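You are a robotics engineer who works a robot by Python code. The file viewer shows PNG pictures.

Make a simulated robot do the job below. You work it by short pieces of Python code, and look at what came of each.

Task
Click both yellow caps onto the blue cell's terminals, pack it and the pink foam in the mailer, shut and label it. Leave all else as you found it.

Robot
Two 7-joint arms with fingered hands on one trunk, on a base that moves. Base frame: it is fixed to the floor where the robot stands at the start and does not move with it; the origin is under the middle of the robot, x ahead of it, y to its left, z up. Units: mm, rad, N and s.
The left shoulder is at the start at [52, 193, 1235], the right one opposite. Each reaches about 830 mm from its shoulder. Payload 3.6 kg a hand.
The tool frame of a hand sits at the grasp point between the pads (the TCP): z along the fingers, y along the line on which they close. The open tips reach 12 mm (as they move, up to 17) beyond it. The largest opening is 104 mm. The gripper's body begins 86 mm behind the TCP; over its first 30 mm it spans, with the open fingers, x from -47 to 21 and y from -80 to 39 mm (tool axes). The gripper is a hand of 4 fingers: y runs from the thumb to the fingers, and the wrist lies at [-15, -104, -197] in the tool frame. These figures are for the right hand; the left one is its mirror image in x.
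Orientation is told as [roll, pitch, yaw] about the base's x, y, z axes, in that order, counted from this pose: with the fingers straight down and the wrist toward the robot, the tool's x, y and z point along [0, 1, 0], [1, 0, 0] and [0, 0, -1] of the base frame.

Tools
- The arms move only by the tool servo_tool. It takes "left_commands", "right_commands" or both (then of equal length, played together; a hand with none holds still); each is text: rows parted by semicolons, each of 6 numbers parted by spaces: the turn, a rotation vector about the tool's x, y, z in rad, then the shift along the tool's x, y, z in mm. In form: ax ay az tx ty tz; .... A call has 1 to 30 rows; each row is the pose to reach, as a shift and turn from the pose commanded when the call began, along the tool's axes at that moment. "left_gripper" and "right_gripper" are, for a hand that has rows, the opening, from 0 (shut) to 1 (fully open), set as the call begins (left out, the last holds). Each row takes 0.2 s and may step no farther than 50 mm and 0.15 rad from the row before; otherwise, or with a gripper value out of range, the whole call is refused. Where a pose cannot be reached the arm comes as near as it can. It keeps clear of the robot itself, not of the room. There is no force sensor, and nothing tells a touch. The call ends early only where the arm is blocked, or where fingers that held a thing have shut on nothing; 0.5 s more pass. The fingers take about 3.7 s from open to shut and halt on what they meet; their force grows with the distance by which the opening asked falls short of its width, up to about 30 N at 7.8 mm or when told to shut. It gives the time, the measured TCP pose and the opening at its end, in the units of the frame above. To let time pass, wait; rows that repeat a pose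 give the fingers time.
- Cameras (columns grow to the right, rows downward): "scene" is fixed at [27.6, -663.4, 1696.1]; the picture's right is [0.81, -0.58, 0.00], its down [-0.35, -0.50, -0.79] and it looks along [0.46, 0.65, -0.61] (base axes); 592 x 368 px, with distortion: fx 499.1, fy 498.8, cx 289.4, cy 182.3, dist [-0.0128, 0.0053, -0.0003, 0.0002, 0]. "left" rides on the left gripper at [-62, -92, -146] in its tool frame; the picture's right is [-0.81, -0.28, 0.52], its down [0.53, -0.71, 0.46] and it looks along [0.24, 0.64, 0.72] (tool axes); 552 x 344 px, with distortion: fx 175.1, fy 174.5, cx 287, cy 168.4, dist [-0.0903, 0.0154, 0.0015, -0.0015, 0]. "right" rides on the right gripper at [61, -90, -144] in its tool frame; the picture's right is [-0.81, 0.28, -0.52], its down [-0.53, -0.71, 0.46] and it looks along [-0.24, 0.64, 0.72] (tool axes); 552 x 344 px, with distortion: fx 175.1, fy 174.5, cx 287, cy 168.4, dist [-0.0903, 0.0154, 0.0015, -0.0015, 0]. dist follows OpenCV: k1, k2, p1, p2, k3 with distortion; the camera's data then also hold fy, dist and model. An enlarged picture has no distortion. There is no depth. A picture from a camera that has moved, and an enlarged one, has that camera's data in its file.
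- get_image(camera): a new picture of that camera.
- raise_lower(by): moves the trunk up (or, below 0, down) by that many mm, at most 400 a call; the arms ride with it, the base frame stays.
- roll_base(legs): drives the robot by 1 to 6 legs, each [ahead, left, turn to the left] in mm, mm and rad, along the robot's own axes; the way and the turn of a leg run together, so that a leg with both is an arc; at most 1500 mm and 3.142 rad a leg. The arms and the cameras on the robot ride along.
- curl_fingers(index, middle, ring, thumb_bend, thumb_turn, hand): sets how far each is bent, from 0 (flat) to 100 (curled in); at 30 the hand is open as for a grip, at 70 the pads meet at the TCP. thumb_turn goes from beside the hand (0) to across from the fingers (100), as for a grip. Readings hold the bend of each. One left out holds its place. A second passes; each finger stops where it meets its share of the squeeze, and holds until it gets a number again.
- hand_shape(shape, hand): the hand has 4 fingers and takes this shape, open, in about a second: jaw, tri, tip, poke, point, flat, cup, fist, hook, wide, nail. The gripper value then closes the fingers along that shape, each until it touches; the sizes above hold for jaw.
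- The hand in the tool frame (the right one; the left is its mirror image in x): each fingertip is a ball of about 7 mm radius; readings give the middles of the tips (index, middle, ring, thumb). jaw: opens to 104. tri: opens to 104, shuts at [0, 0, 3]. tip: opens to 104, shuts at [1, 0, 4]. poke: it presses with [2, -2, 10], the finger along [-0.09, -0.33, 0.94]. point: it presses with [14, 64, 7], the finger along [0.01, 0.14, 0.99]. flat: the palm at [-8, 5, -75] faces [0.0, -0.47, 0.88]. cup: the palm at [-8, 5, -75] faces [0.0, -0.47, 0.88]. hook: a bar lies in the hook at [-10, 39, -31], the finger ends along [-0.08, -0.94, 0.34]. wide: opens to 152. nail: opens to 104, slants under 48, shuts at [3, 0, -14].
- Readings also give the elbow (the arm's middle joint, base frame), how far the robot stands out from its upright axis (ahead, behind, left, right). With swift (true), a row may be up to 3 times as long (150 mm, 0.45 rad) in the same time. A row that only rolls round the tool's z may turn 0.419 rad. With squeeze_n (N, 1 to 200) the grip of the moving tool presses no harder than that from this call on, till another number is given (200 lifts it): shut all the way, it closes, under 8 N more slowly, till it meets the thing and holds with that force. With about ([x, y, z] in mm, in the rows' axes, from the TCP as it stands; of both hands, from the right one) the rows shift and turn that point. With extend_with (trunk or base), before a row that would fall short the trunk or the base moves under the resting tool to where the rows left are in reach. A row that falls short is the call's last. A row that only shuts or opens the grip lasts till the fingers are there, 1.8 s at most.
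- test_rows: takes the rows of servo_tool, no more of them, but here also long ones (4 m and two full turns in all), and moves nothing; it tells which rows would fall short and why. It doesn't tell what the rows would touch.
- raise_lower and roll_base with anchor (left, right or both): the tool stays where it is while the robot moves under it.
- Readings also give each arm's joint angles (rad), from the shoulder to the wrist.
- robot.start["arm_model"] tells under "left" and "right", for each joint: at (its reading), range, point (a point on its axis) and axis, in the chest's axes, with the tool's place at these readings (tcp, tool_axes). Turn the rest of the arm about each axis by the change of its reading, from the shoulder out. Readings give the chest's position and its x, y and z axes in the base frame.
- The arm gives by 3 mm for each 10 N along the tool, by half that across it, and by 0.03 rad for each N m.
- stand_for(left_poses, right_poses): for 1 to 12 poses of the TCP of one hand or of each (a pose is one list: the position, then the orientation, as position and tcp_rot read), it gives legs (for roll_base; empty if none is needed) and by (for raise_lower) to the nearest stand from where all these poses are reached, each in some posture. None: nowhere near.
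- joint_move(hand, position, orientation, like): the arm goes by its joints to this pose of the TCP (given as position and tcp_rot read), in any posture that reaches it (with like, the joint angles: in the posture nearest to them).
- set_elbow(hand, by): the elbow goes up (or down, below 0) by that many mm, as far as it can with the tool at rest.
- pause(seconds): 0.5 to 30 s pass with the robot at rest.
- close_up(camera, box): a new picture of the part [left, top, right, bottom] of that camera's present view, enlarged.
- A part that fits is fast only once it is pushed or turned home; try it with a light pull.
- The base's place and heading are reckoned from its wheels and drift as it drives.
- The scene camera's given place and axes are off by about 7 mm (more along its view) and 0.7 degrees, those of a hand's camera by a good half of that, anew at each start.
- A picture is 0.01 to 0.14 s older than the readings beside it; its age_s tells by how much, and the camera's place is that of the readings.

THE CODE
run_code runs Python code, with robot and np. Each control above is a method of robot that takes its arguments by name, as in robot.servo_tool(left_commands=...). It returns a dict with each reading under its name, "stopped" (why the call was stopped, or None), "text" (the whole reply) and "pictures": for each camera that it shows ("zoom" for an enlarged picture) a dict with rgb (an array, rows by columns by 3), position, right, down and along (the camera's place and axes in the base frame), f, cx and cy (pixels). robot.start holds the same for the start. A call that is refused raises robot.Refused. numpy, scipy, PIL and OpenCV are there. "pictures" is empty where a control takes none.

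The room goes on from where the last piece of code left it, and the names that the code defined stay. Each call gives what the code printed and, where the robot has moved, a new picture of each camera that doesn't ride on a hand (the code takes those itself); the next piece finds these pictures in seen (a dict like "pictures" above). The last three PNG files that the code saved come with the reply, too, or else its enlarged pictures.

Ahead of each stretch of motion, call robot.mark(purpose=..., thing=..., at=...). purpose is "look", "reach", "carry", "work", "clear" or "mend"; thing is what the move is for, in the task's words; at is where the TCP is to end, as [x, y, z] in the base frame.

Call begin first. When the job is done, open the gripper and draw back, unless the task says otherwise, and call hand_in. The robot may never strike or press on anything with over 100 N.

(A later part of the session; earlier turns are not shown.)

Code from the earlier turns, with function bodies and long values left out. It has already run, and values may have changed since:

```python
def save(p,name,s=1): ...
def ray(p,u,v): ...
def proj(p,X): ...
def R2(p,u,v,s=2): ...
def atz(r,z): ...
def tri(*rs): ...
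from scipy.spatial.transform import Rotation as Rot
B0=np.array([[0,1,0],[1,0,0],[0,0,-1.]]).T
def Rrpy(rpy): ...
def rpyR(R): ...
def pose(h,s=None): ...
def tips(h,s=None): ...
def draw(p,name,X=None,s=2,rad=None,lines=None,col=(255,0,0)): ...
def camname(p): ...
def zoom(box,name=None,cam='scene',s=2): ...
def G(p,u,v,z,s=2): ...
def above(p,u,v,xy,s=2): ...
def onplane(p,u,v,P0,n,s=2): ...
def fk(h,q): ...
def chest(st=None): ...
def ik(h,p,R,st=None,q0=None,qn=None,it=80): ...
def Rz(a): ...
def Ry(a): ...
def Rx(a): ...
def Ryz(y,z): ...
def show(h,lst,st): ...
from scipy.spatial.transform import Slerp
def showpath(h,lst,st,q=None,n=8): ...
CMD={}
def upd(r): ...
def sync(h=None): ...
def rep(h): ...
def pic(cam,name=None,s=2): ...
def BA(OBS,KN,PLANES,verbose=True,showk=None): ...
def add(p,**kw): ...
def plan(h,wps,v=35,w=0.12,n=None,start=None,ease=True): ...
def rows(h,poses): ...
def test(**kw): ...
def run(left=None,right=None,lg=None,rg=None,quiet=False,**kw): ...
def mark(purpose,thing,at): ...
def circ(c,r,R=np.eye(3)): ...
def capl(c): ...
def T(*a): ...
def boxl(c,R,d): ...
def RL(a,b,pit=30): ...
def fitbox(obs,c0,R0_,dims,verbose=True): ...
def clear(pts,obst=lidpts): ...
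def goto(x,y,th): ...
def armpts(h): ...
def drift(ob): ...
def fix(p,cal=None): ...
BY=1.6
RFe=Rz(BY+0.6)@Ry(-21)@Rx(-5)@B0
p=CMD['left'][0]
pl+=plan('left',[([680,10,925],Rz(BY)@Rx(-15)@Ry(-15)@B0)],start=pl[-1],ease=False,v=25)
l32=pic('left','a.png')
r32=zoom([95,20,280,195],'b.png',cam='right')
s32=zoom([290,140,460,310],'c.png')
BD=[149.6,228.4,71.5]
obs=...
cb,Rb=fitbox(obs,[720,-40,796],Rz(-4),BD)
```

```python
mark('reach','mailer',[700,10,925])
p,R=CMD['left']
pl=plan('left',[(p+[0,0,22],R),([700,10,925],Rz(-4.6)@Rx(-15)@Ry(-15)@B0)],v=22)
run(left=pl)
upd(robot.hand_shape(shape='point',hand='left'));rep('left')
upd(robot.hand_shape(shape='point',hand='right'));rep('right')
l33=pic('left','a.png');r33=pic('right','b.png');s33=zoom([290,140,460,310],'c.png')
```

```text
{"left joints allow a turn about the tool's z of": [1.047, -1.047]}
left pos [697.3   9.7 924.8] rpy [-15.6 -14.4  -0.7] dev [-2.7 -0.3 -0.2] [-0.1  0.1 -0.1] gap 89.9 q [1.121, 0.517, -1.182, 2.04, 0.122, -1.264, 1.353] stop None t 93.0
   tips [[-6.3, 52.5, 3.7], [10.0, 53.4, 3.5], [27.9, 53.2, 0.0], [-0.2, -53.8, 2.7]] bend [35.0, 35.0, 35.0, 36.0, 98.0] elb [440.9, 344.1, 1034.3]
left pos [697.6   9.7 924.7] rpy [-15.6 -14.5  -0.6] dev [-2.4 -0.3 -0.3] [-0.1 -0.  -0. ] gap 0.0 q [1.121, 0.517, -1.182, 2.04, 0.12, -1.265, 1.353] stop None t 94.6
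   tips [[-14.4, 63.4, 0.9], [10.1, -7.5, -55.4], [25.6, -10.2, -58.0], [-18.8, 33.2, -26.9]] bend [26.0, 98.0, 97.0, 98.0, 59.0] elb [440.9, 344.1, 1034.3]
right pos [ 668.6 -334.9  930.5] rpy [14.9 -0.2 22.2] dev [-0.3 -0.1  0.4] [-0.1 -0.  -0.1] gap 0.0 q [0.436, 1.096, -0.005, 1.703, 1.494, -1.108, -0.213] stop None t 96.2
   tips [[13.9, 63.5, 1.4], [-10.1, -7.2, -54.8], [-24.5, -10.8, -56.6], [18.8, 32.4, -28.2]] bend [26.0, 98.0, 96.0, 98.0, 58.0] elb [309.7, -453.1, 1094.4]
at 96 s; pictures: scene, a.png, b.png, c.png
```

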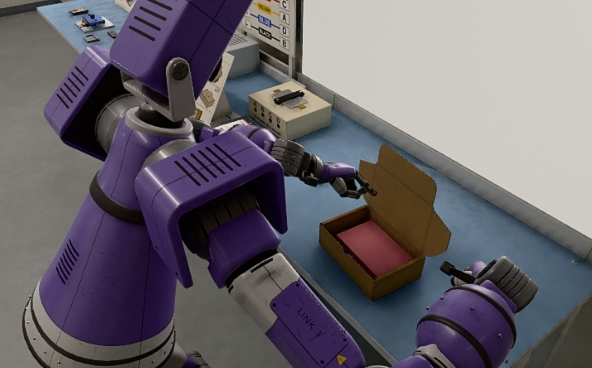

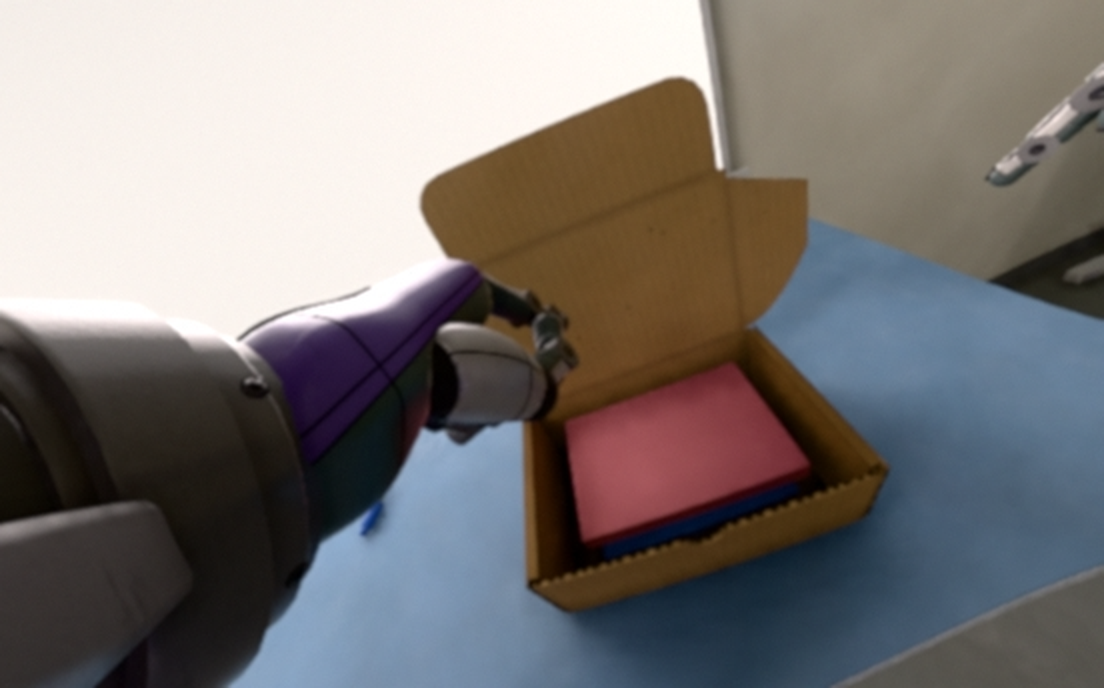

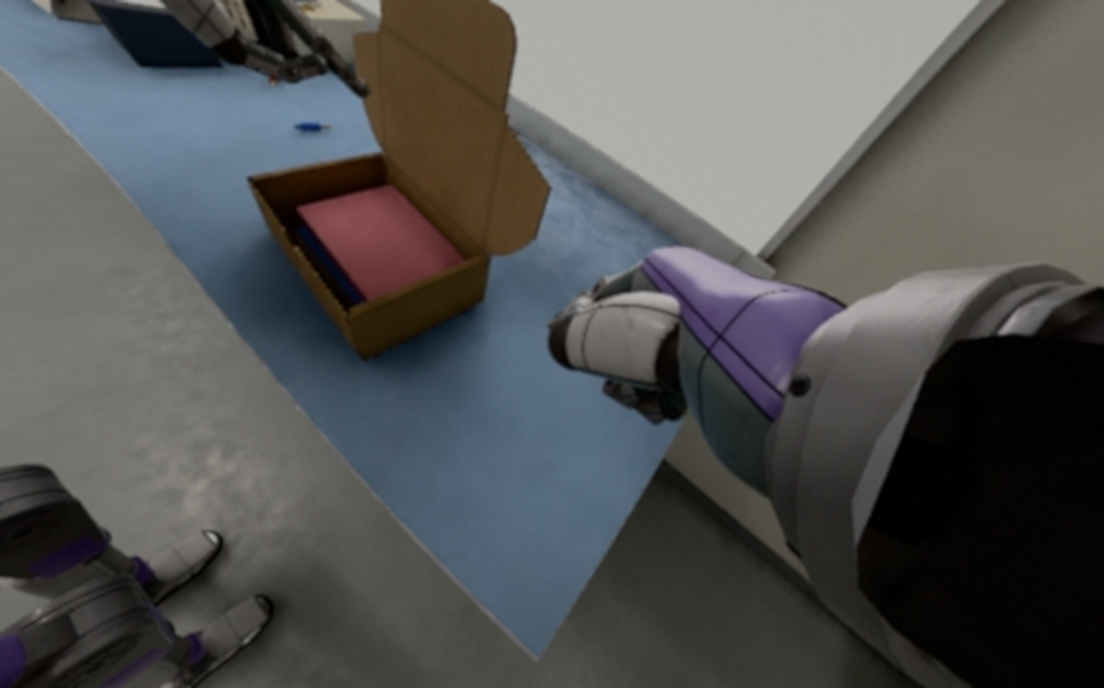

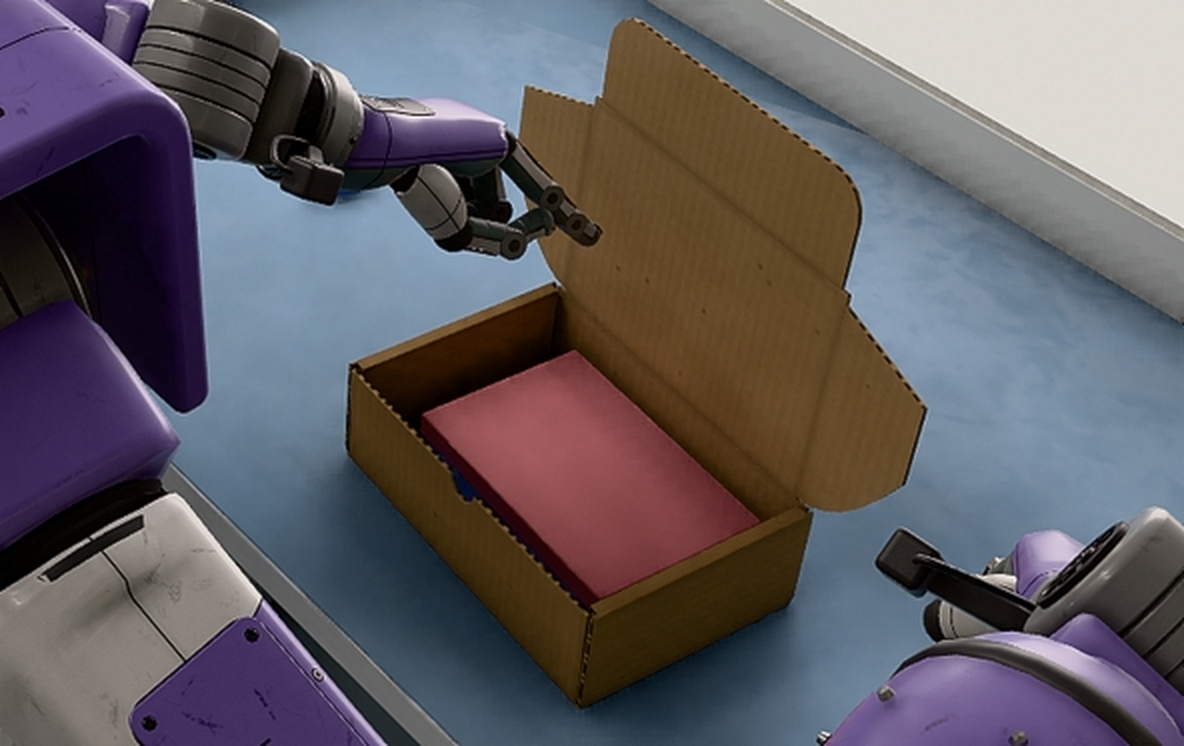

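```python
BY=-4.6;Rb=Rz(BY);OB=np.array([725.1,-39.3,832.0])+Rb@[74,0,0]
def W(x,y,z): return OB+Rb@np.array([x,y,z],float)
def Bx(p): return (np.array(p)-OB)@Rb
TIP={'left':np.array([-14.2,63.5,1.1]),'right':np.array([14.0,63.5,1.2])}
def tp(h,X,R): return (np.array(X)-R@TIP[h],R)
def lidR(th): return Ry(-th)   # lid frame (X back/outer normal, Y, Z along lid) -> box frame
def dust(side,phi,w,s,th=-2.3,off=10):
    f=np.radians(phi);v=np.array([0,side*101.5,s])+w*np.array([-np.sin(f),side*np.cos(f),0])+off*np.array([np.cos(f),side*np.sin(f),0])
    return W(*(lidR(th)@v))
RRd=Rb@Rx(30)@B0;RLd=Rb@Rx(-30)@B0
RLb=CMD['left'][1]
pr=plan('right',[tp('right',W(20,-195,100),RRd),tp('right',dust(-1,0,51,98,off=16),RRd)],v=30)
pl=plan('left',[tp('left',W(-5,25,112),RLb)],n=len(pr))
sw=[tp('right',dust(-1,f,51-5*np.radians(f),98),RRd) for f in (4,16,31,47,63,79,94,108,119,125)]
test(left=pl+[pl[-1]]*len(sw),right=pr+sw)
mark('reach','mailer',pr[-1][0])
run(left=pl,right=pr)
print(Bx(tips('left')[0]),Bx(tips('right')[0]))
l34=pic('left','a.png');r34=pic('right','b.png');s34=zoom([310,130,490,310],'c.png')
```

```text
every row is in reach
left fingertips at the last pose, as now bent (base frame): [[790.0, -20.0, 941.0], [714.0, 20.0, 976.0], [712.0, 36.0, 976.0], [756.0, -16.0, 963.0]]
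right fingertips at the last pose, as now bent (base frame): [[758.0, -130.0, 931.0], [685.0, -173.0, 968.0], [680.0, -187.0, 962.0], [728.0, -138.0, 959.0]]
{"left joints allow a turn about the tool's z of": [1.047, -1.396], "right joints allow a turn about the tool's z of": [2.967, -2.094]}
left pos [733.5  -4.1 926.2] rpy [-15.6 -14.5  -0.6] dev [-1.7  1.2  0.7] [-0.1 -0.  -0. ] gap 0.0 q [1.166, 0.438, -1.166, 1.888, 0.155, -1.208, 1.309] stop None t 98.1
   tips [[-14.0, 59.3, 3.4], [10.1, -6.7, -57.7], [23.8, -9.2, -63.2], [-18.5, 30.9, -27.1]] bend [29.0, 100.0, 100.0, 99.0, 87.0] elb [463.1, 321.9, 1039.1]
right pos [ 741.8 -207.   922.5] rpy [30.1  0.1 -4.8] dev [-0.4 -0.6 -0.8] [ 0.1  0.1 -0.2] gap 0.0 q [0.658, 0.792, -0.237, 1.798, 0.97, -1.037, 0.618] stop None t 98.1
   tips [[13.7, 59.1, 3.4], [-9.7, -8.1, -58.0], [-24.6, -10.3, -62.1], [17.8, 30.5, -27.3]] bend [29.0, 100.0, 100.0, 98.0, 87.0] elb [360.2, -393.1, 1028.0]
[-10.3    25.362 109.514] [  15.24  -152.422   94.306]
at 98 s; pictures: scene, a.png, b.png, c.png
```

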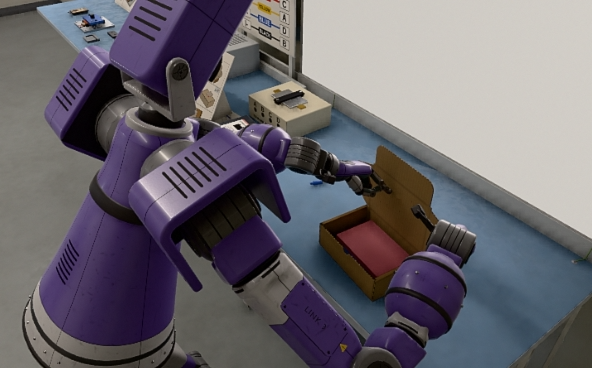

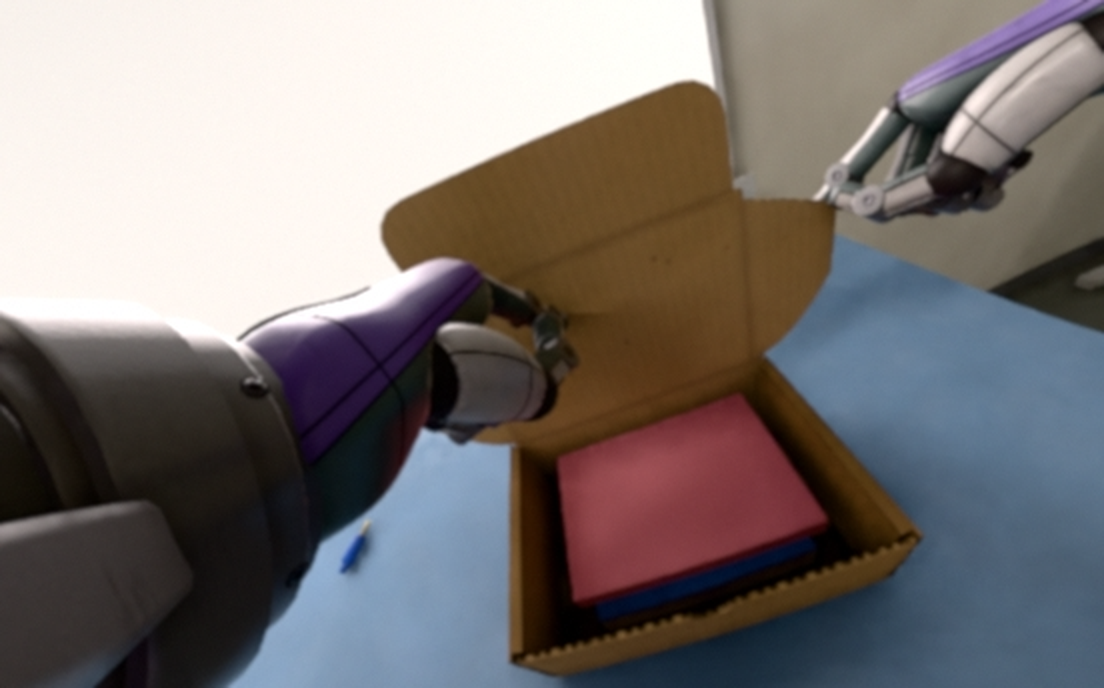

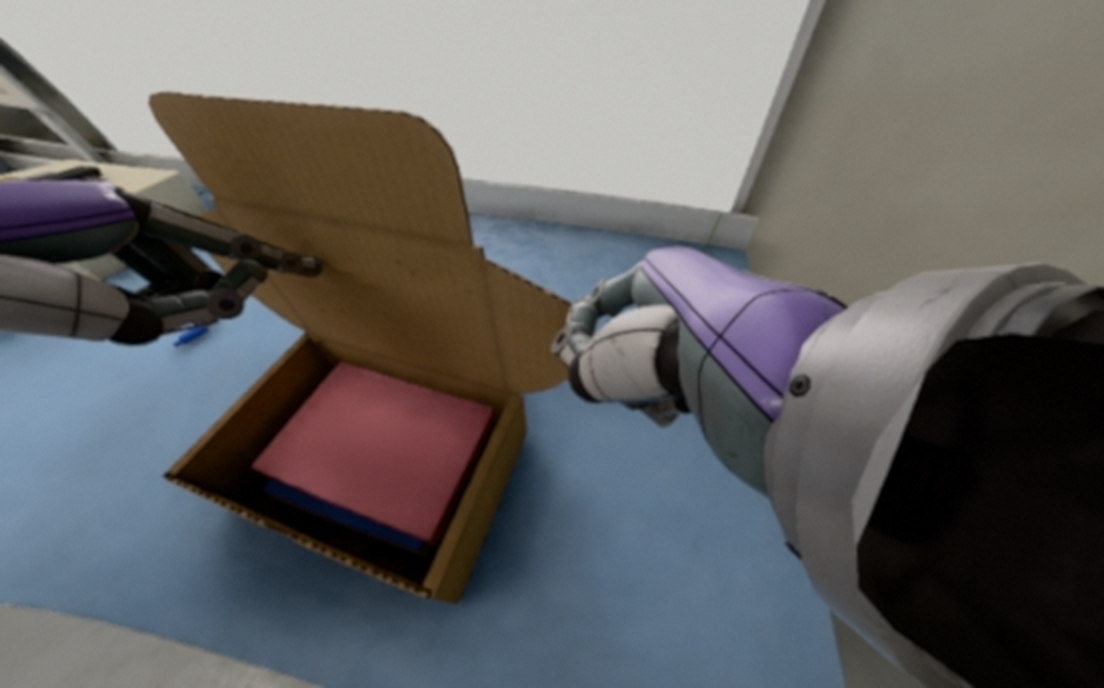

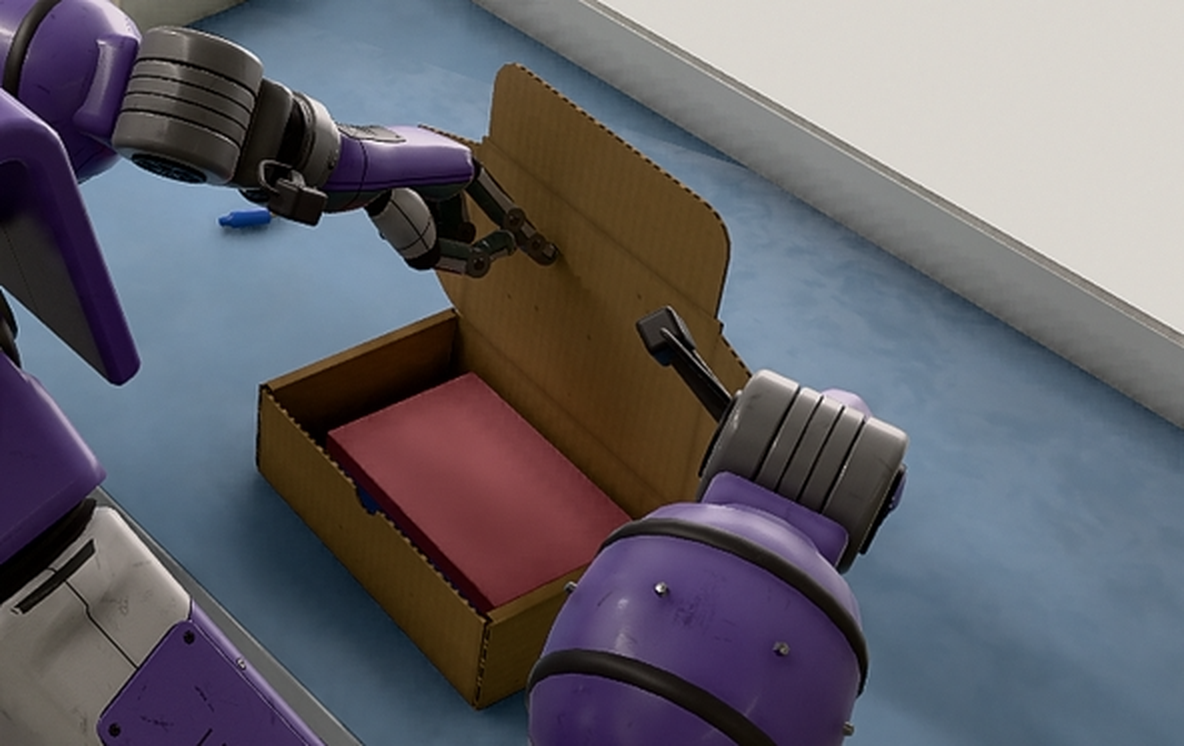

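```python
TIP={'left':np.array([-14.0,59.3,3.4]),'right':np.array([13.8,59.1,3.4])}
sw=[tp('right',dust(-1,f,51-5*np.radians(f),96),RRd) for f in (7,19,34,50,66,82,97,110,120,125)]
pl=plan('left',[tp('left',W(-4,25,110),RLb)],n=2)
mark('work','mailer',sw[-1][0])
run(left=pl,right=sw)
print(Bx(tips('left')[0]),Bx(tips('right')[0]))
def boxlines(th,phL,phR,psi):
    Rl=lidR(th);L=lambda v:W(*(Rl@np.array(v,float)))
    o=[[W(-149,-114,0),W(-149,114,0),W(1,114,0),W(1,-114,0),W(-149,-114,0)]]
    o.append([L([0,-101.5,0]),L([0,-101.5,144]),L([0,101.5,144]),L([0,101.5,0])])
    for side,ph in((1,phL),(-1,phR)):
        f=np.radians(ph)
        o.append([L([-w*np.sin(f),side*(101.5+w*np.cos(f)),s]) for s,w in((3,0),(3,18),(21,41),(63,62),(116,62),(138,0))])
    f=np.radians(psi)
    o.append([L([-d*np.sin(f),y,144+d*np.cos(f)]) for y,d in((-97,0),(-96,42),(-90,57),(-73,65),(73,65),(90,57),(96,42),(97,0))])
    return o
def look(ang=None,sbox=[310,130,490,310]):
    global LI,RI,SI
    LI=pic('left');RI=pic('right');SI=zoom(sbox)
    ln=None
    if ang is not None:
        ln=[[a+(b-a)*t for a,b in zip(l_[:-1],l_[1:]) for t in np.linspace(0,1,6)] for l_ in boxlines(*ang)]
    for p_,n in((LI,'a.png'),(RI,'b.png'),(SI,'c.png')):draw(fix(p_),n,lines=ln)
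look((-2.3,0,125,0))
```

```text
{"left joints allow a turn about the tool's z of": [1.047, -1.396], "right joints allow a turn about the tool's z of": [2.269, -3.491]}
left pos [738.3  -4.8 927. ] rpy [-15.6 -14.5  -0.6] dev [-1.4  0.2  0.3] [-0.1 -0.  -0. ] gap 0.0 q [1.175, 0.433, -1.161, 1.874, 0.166, -1.203, 1.302] stop None t 100.6
   tips [[-14.2, 65.8, -1.8], [10.1, -6.7, -57.7], [23.8, -9.2, -63.2], [-18.5, 30.9, -27.1]] bend [27.0, 100.0, 100.0, 99.0, 87.0] elb [466.4, 320.9, 1035.3]
right pos [ 697.2 -137.8  925.1] rpy [30.1  0.1 -4.9] dev [-0.1 -0.1 -0.4] [ 0.1  0.1 -0.3] gap 95.9 q [0.569, 0.723, -0.278, 2.054, 0.744, -1.122, 0.852] stop None t 100.6
   tips [[13.7, 61.1, -0.2], [-9.7, -8.1, -58.0], [-24.6, -10.3, -62.1], [17.8, 30.5, -27.3]] bend [30.0, 100.0, 100.0, 98.0, 87.0] elb [340.4, -374.7, 1009.3]
[ -0.529  26.599 116.843] [-32.742 -88.954 100.017]
at 101 s; pictures: scene, a.png, b.png, c.png
```

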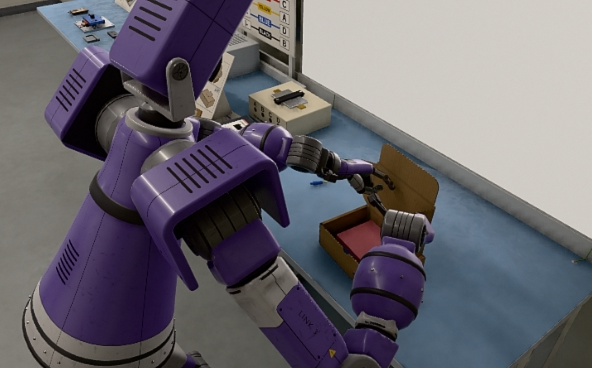

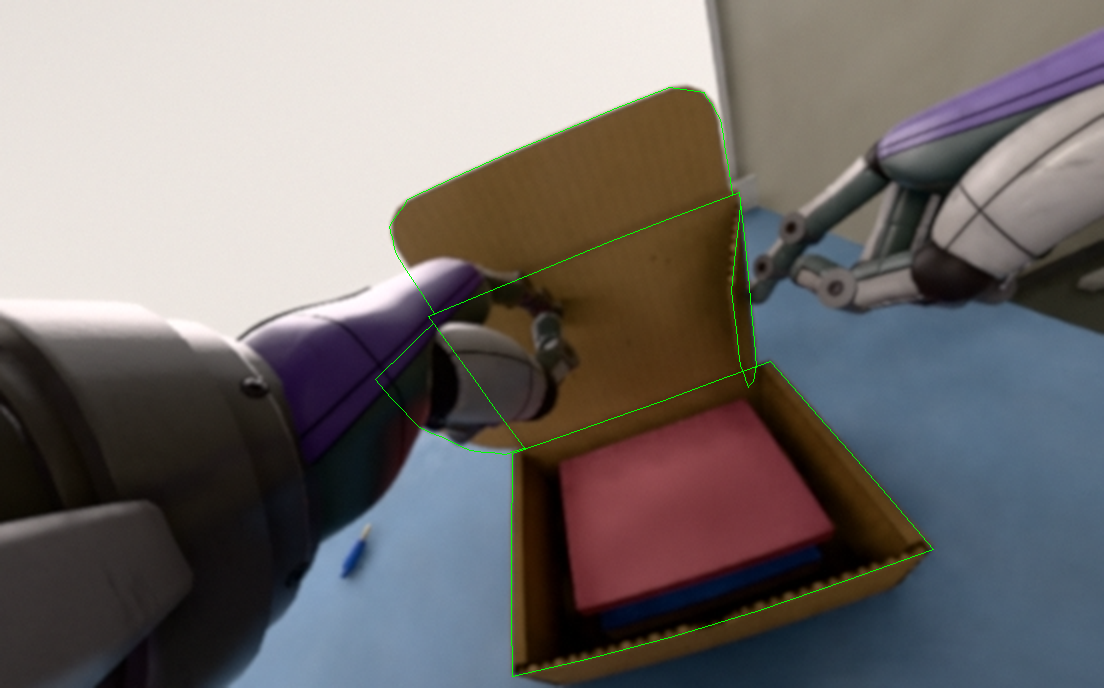

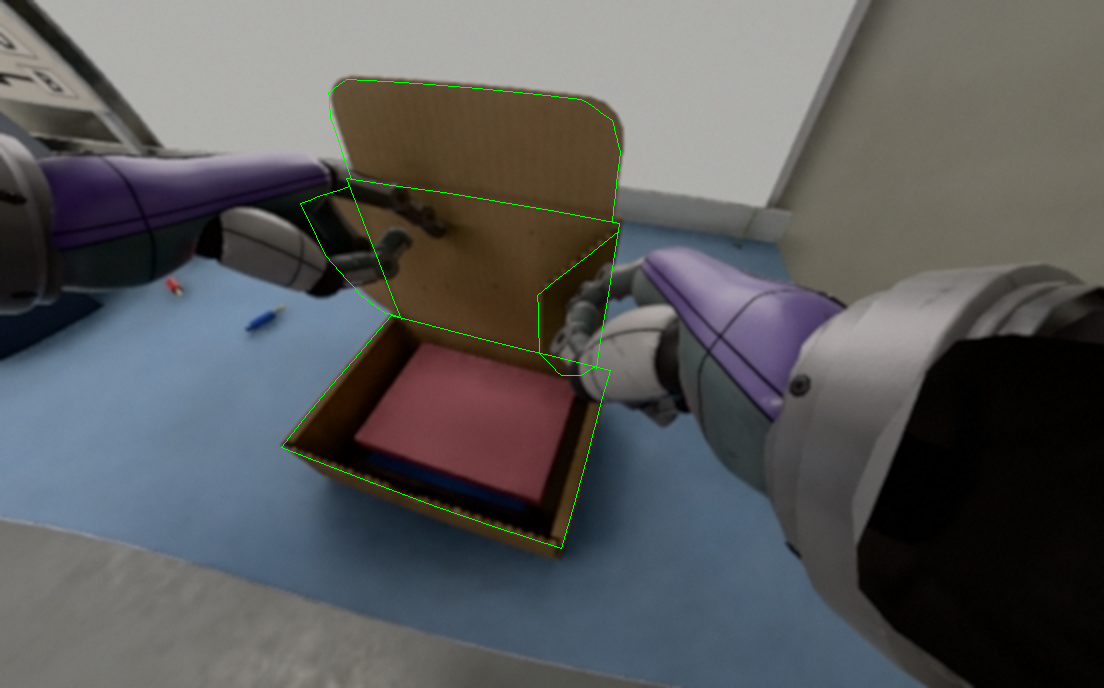

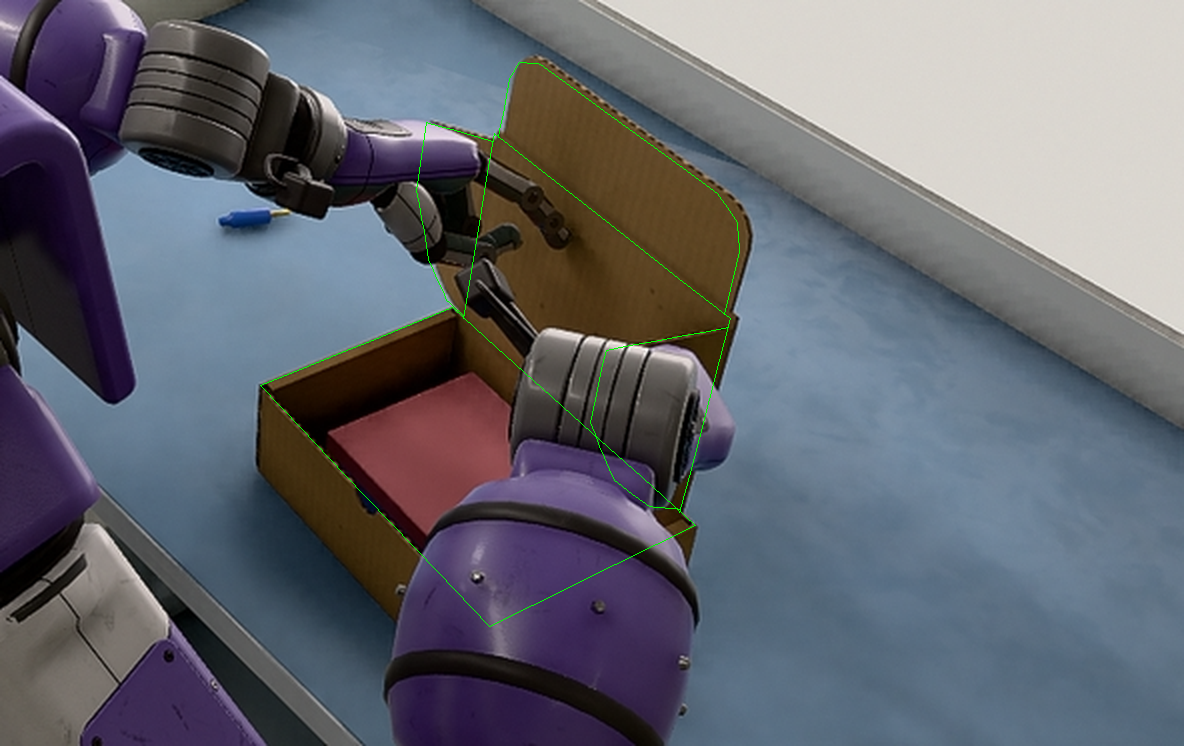

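```python
sw=[tp('right',dust(-1,f,w,96),RRd) for f,w in ((117,42),(102,46),(87,50),(76,52))]
run(right=sw)
print(Bx(tips('left')[0]),Bx(tips('right')[0]))
look((-2.3,0,90,0))
```

```text
{"right joints allow a turn about the tool's z of": [2.269, -3.491]}
right pos [ 685.2 -177.2  925.5] rpy [30.1  0.1 -4.6] dev [ 0.3 -3.3 -0.4] [ 0.1  0.1 -0. ] gap 0.0 q [0.476, 0.819, -0.187, 2.061, 0.853, -1.058, 0.794] stop None t 101.9
   tips [[14.4, 63.3, -0.2], [-9.7, -8.1, -58.0], [-24.6, -10.3, -62.1], [17.8, 30.5, -27.3]] bend [28.0, 100.0, 100.0, 98.0, 87.0] elb [319.1, -402.0, 1023.8]
[ -2.968  26.335 114.035] [ -39.389 -128.348  100.776]
at 102 s; pictures: scene, a.png, b.png, c.png
```

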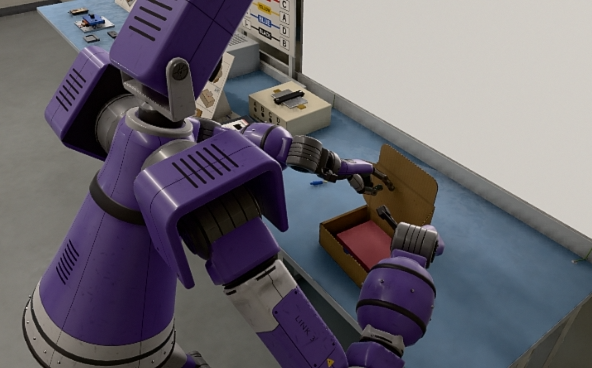

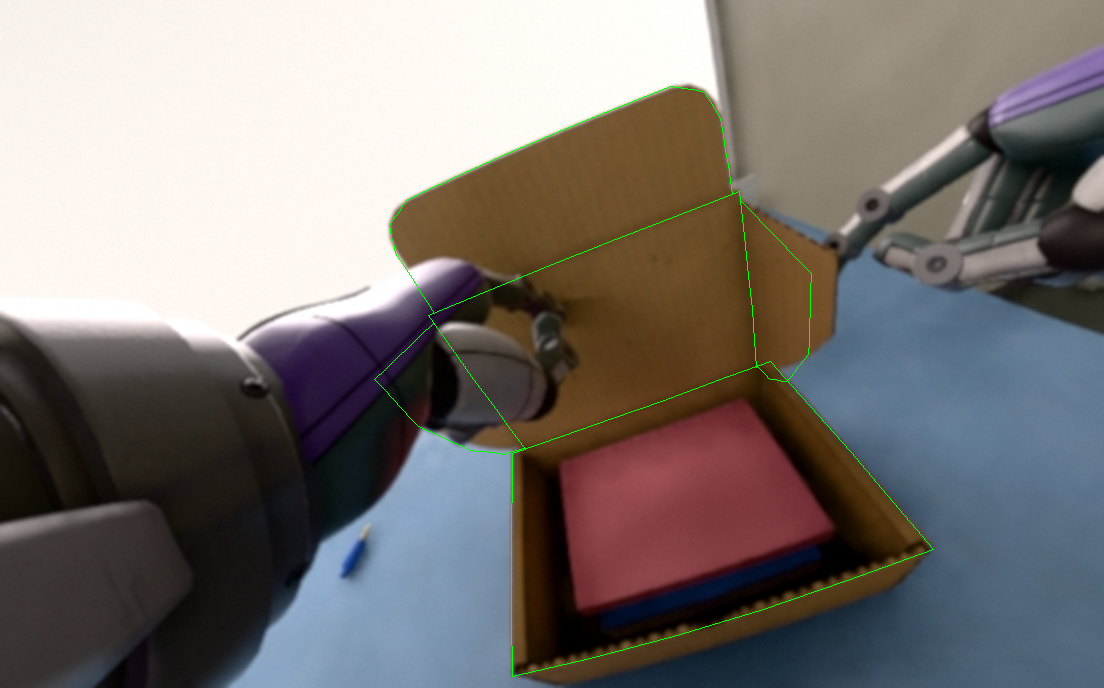

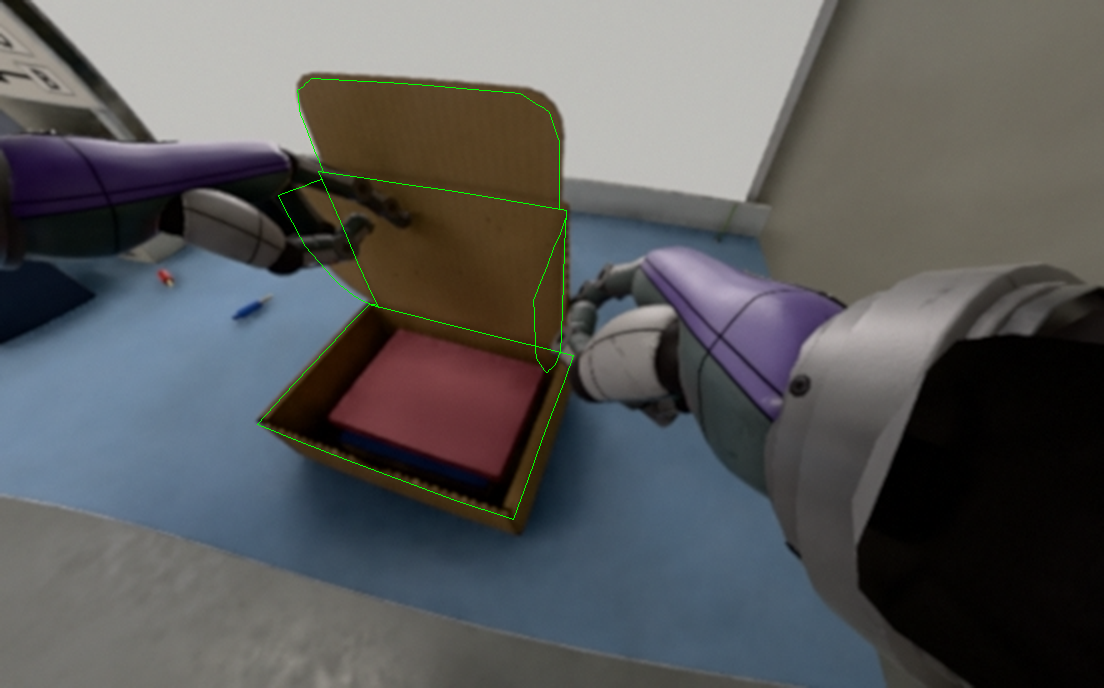

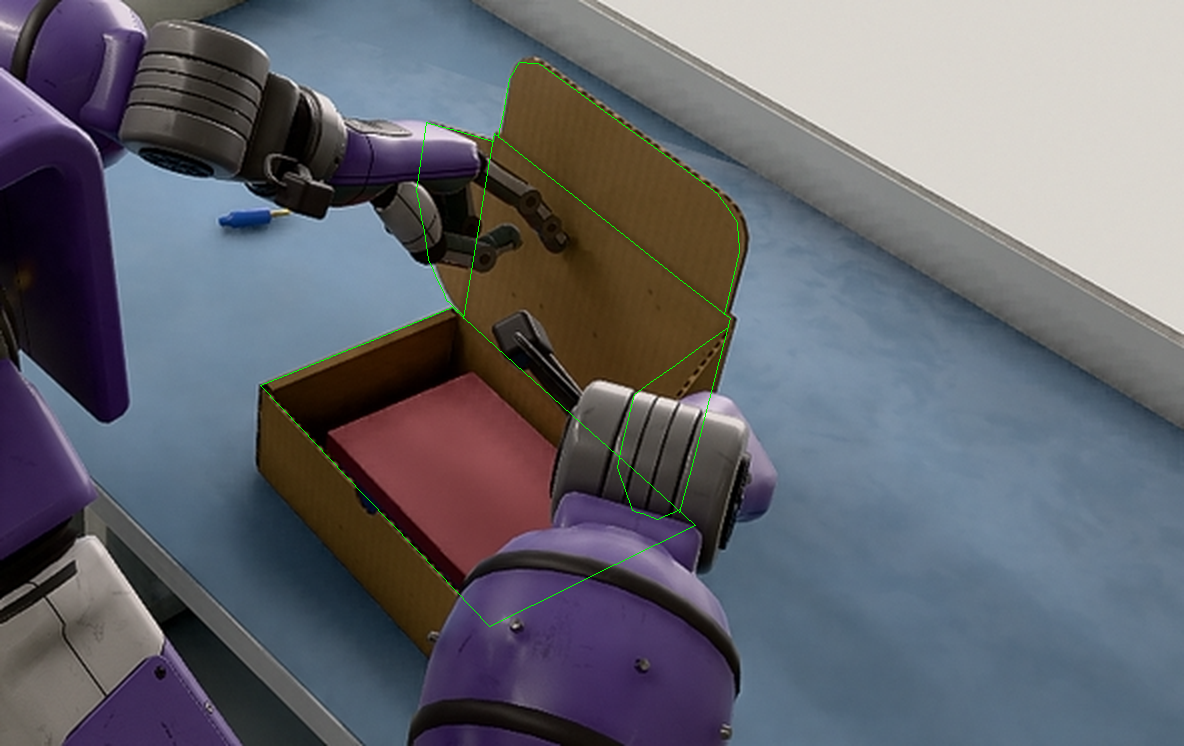

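```python
TIP={'left':np.array([-14.0,61.5,1.5]),'right':np.array([14.0,61.5,0.5])}
pl=plan('left',[tp('left',W(-26,110,106),Slerp([0,1],Rot.from_matrix([RLb,RLd]))(0.6).as_matrix()),tp('left',W(-16,183,99),RLd),tp('left',W(20,184,97),RLd),tp('left',dust(1,0,51,96,off=15),RLd)],v=32)
pr=[tp('right',dust(-1,f,w,96),RRd) for f,w in ((82,50),(92,47),(102,44),(110,42),(115,41))]
mark('reach','mailer',pl[-1][0])
run(left=pl,right=pr)
print(Bx(tips('left')[0]),Bx(tips('right')[0]))
look((-2.3,0,115,0))
```

```text
{"left joints allow a turn about the tool's z of": [1.571, -2.269], "right joints allow a turn about the tool's z of": [2.269, -3.491]}
left pos [768.7 124.1 922.2] rpy [-30.1   0.   -4.6] dev [-0.9  1.1  0.6] [-0.1  0.   0. ] gap 96.0 q [1.278, 0.773, -1.089, 1.641, 1.063, -0.773, 0.834] stop None t 104.2
   tips [[-13.0, 62.3, -0.6], [10.1, -6.7, -57.7], [23.8, -9.2, -63.2], [-18.5, 30.9, -27.1]] bend [29.0, 100.0, 100.0, 99.0, 87.0] elb [437.0, 412.9, 1097.4]
right pos [ 692.1 -144.   922.2] rpy [30.1  0.2 -4.6] dev [ 0.4 -1.4 -0.8] [0.1 0.2 0. ] gap 95.9 q [0.541, 0.744, -0.258, 2.068, 0.757, -1.11, 0.846] stop None t 104.2
   tips [[14.4, 63.3, -0.2], [-9.7, -8.1, -58.0], [-24.6, -10.3, -62.1], [17.8, 30.5, -27.3]] bend [29.0, 100.0, 100.0, 98.0, 87.0] elb [333.5, -385.0, 1005.3]
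[ 18.658 155.44   97.235] [-35.171 -94.631  97.337]
at 104 s; pictures: scene, a.png, b.png, c.png
```

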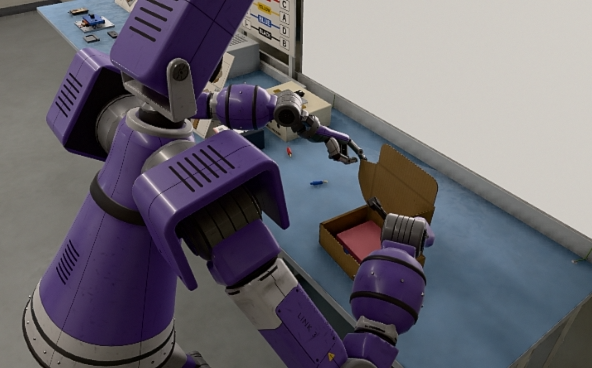

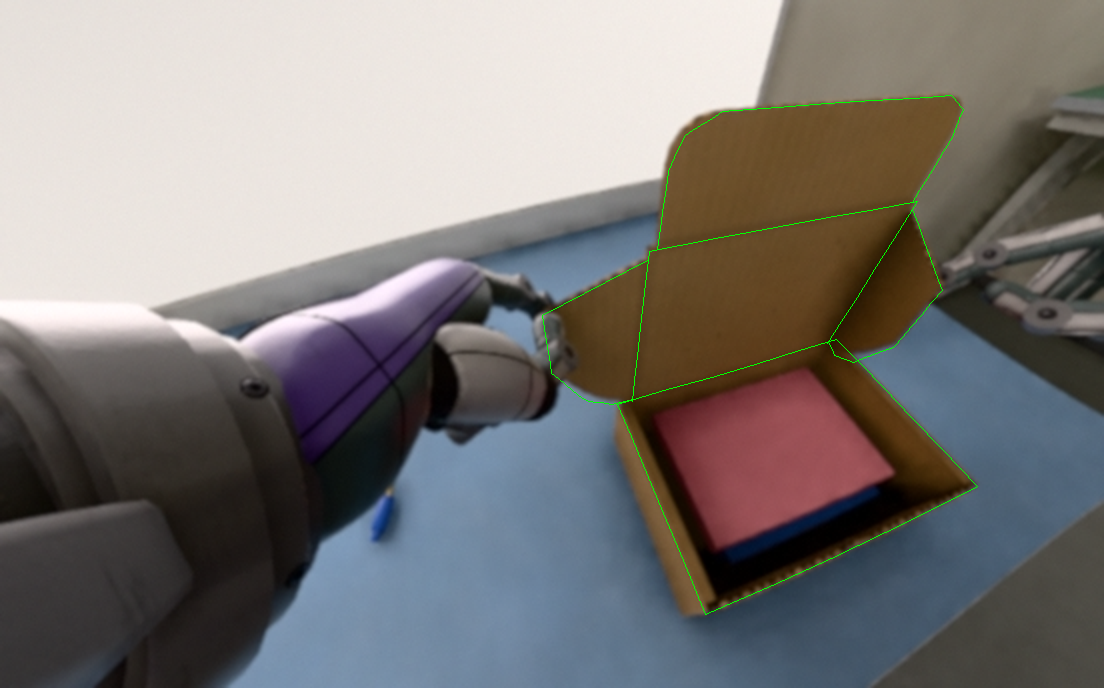

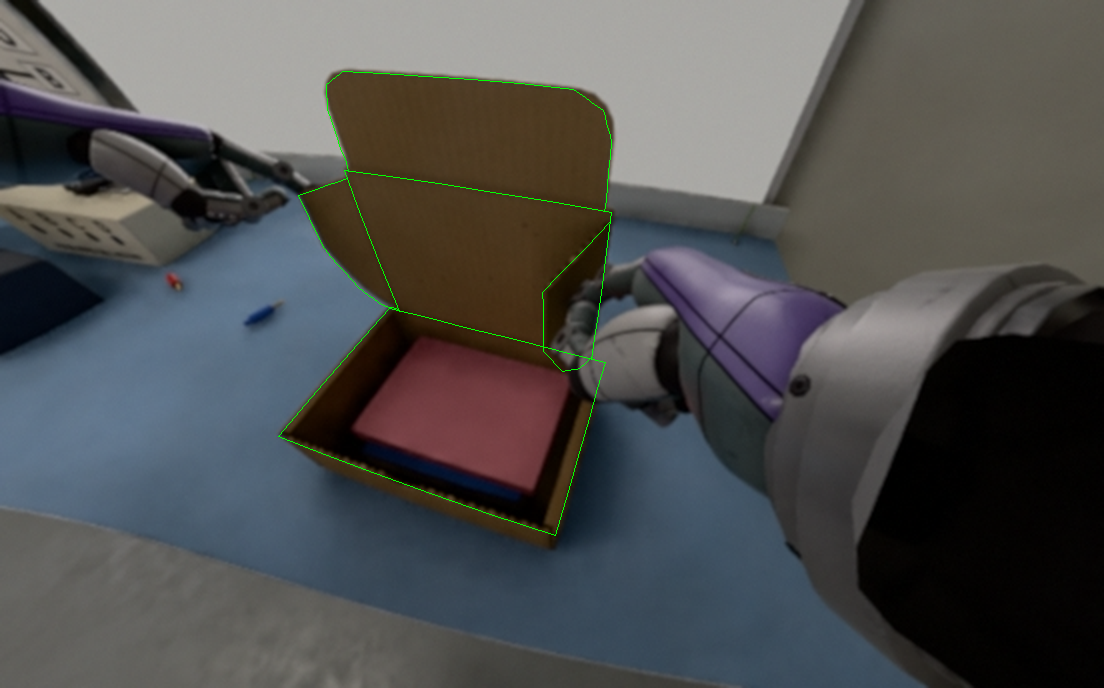

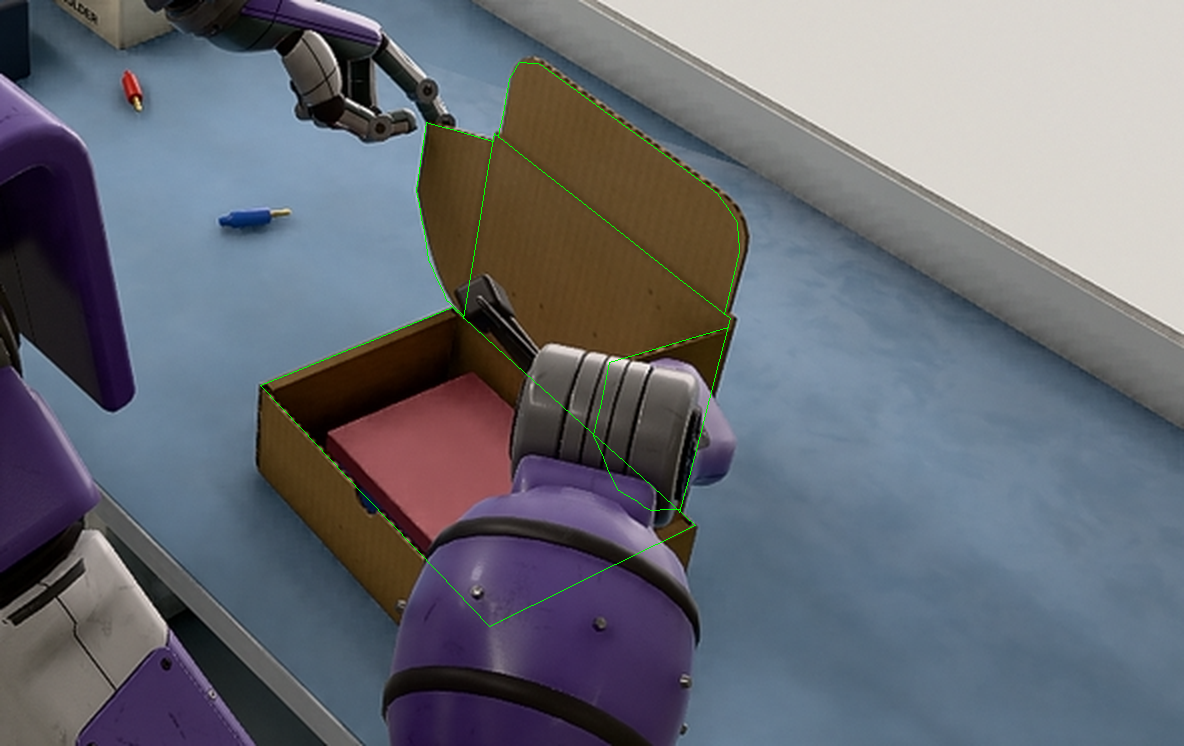

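```python
pl=[tp('left',dust(1,f,50-5*np.radians(f),96),RLd) for f in (7,19,34,50,66,82,96,106)]
pr=[CMD['right']]*6+[tp('right',dust(-1,f,41,96),RRd) for f in (110,106)]
mark('work','mailer',pl[-1][0])
run(left=pl,right=pr)
print(Bx(tips('left')[0]),Bx(tips('right')[0]))
look((-2.3,106,106,0))
```

```text
{"left joints allow a turn about the tool's z of": [0.349, -2.443], "right joints allow a turn about the tool's z of": [2.269, -3.491]}
left pos [707.   77.1 924.3] rpy [-30.1  -0.2  -4.3] dev [-1.7  2.   0.4] [-0.1 -0.2  0.3] gap 96.0 q [1.178, 0.787, -1.087, 1.916, 0.785, -0.873, 1.14] stop None t 106.4
   tips [[-14.3, 59.7, 0.6], [10.1, -6.7, -57.7], [23.8, -9.2, -63.2], [-18.5, 30.9, -27.1]] bend [31.0, 100.0, 100.0, 99.0, 87.0] elb [421.7, 415.1, 1079.2]
right pos [ 690.6 -150.4  920.9] rpy [30.1  0.1 -4.6] dev [ 0.2 -1.3 -2.1] [0.1 0.1 0. ] gap 0.1 q [0.522, 0.756, -0.246, 2.063, 0.773, -1.093, 0.834] stop None t 106.4
   tips [[13.9, 63.1, 0.6], [-9.7, -8.1, -58.0], [-24.6, -10.3, -62.1], [17.8, 30.5, -27.3]] bend [28.0, 100.0, 100.0, 98.0, 87.0] elb [329.3, -386.3, 1010.7]
[-41.631 102.214  99.127] [ -36.37  -101.162   95.221]
at 106 s; pictures: scene, a.png, b.png, c.png
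```

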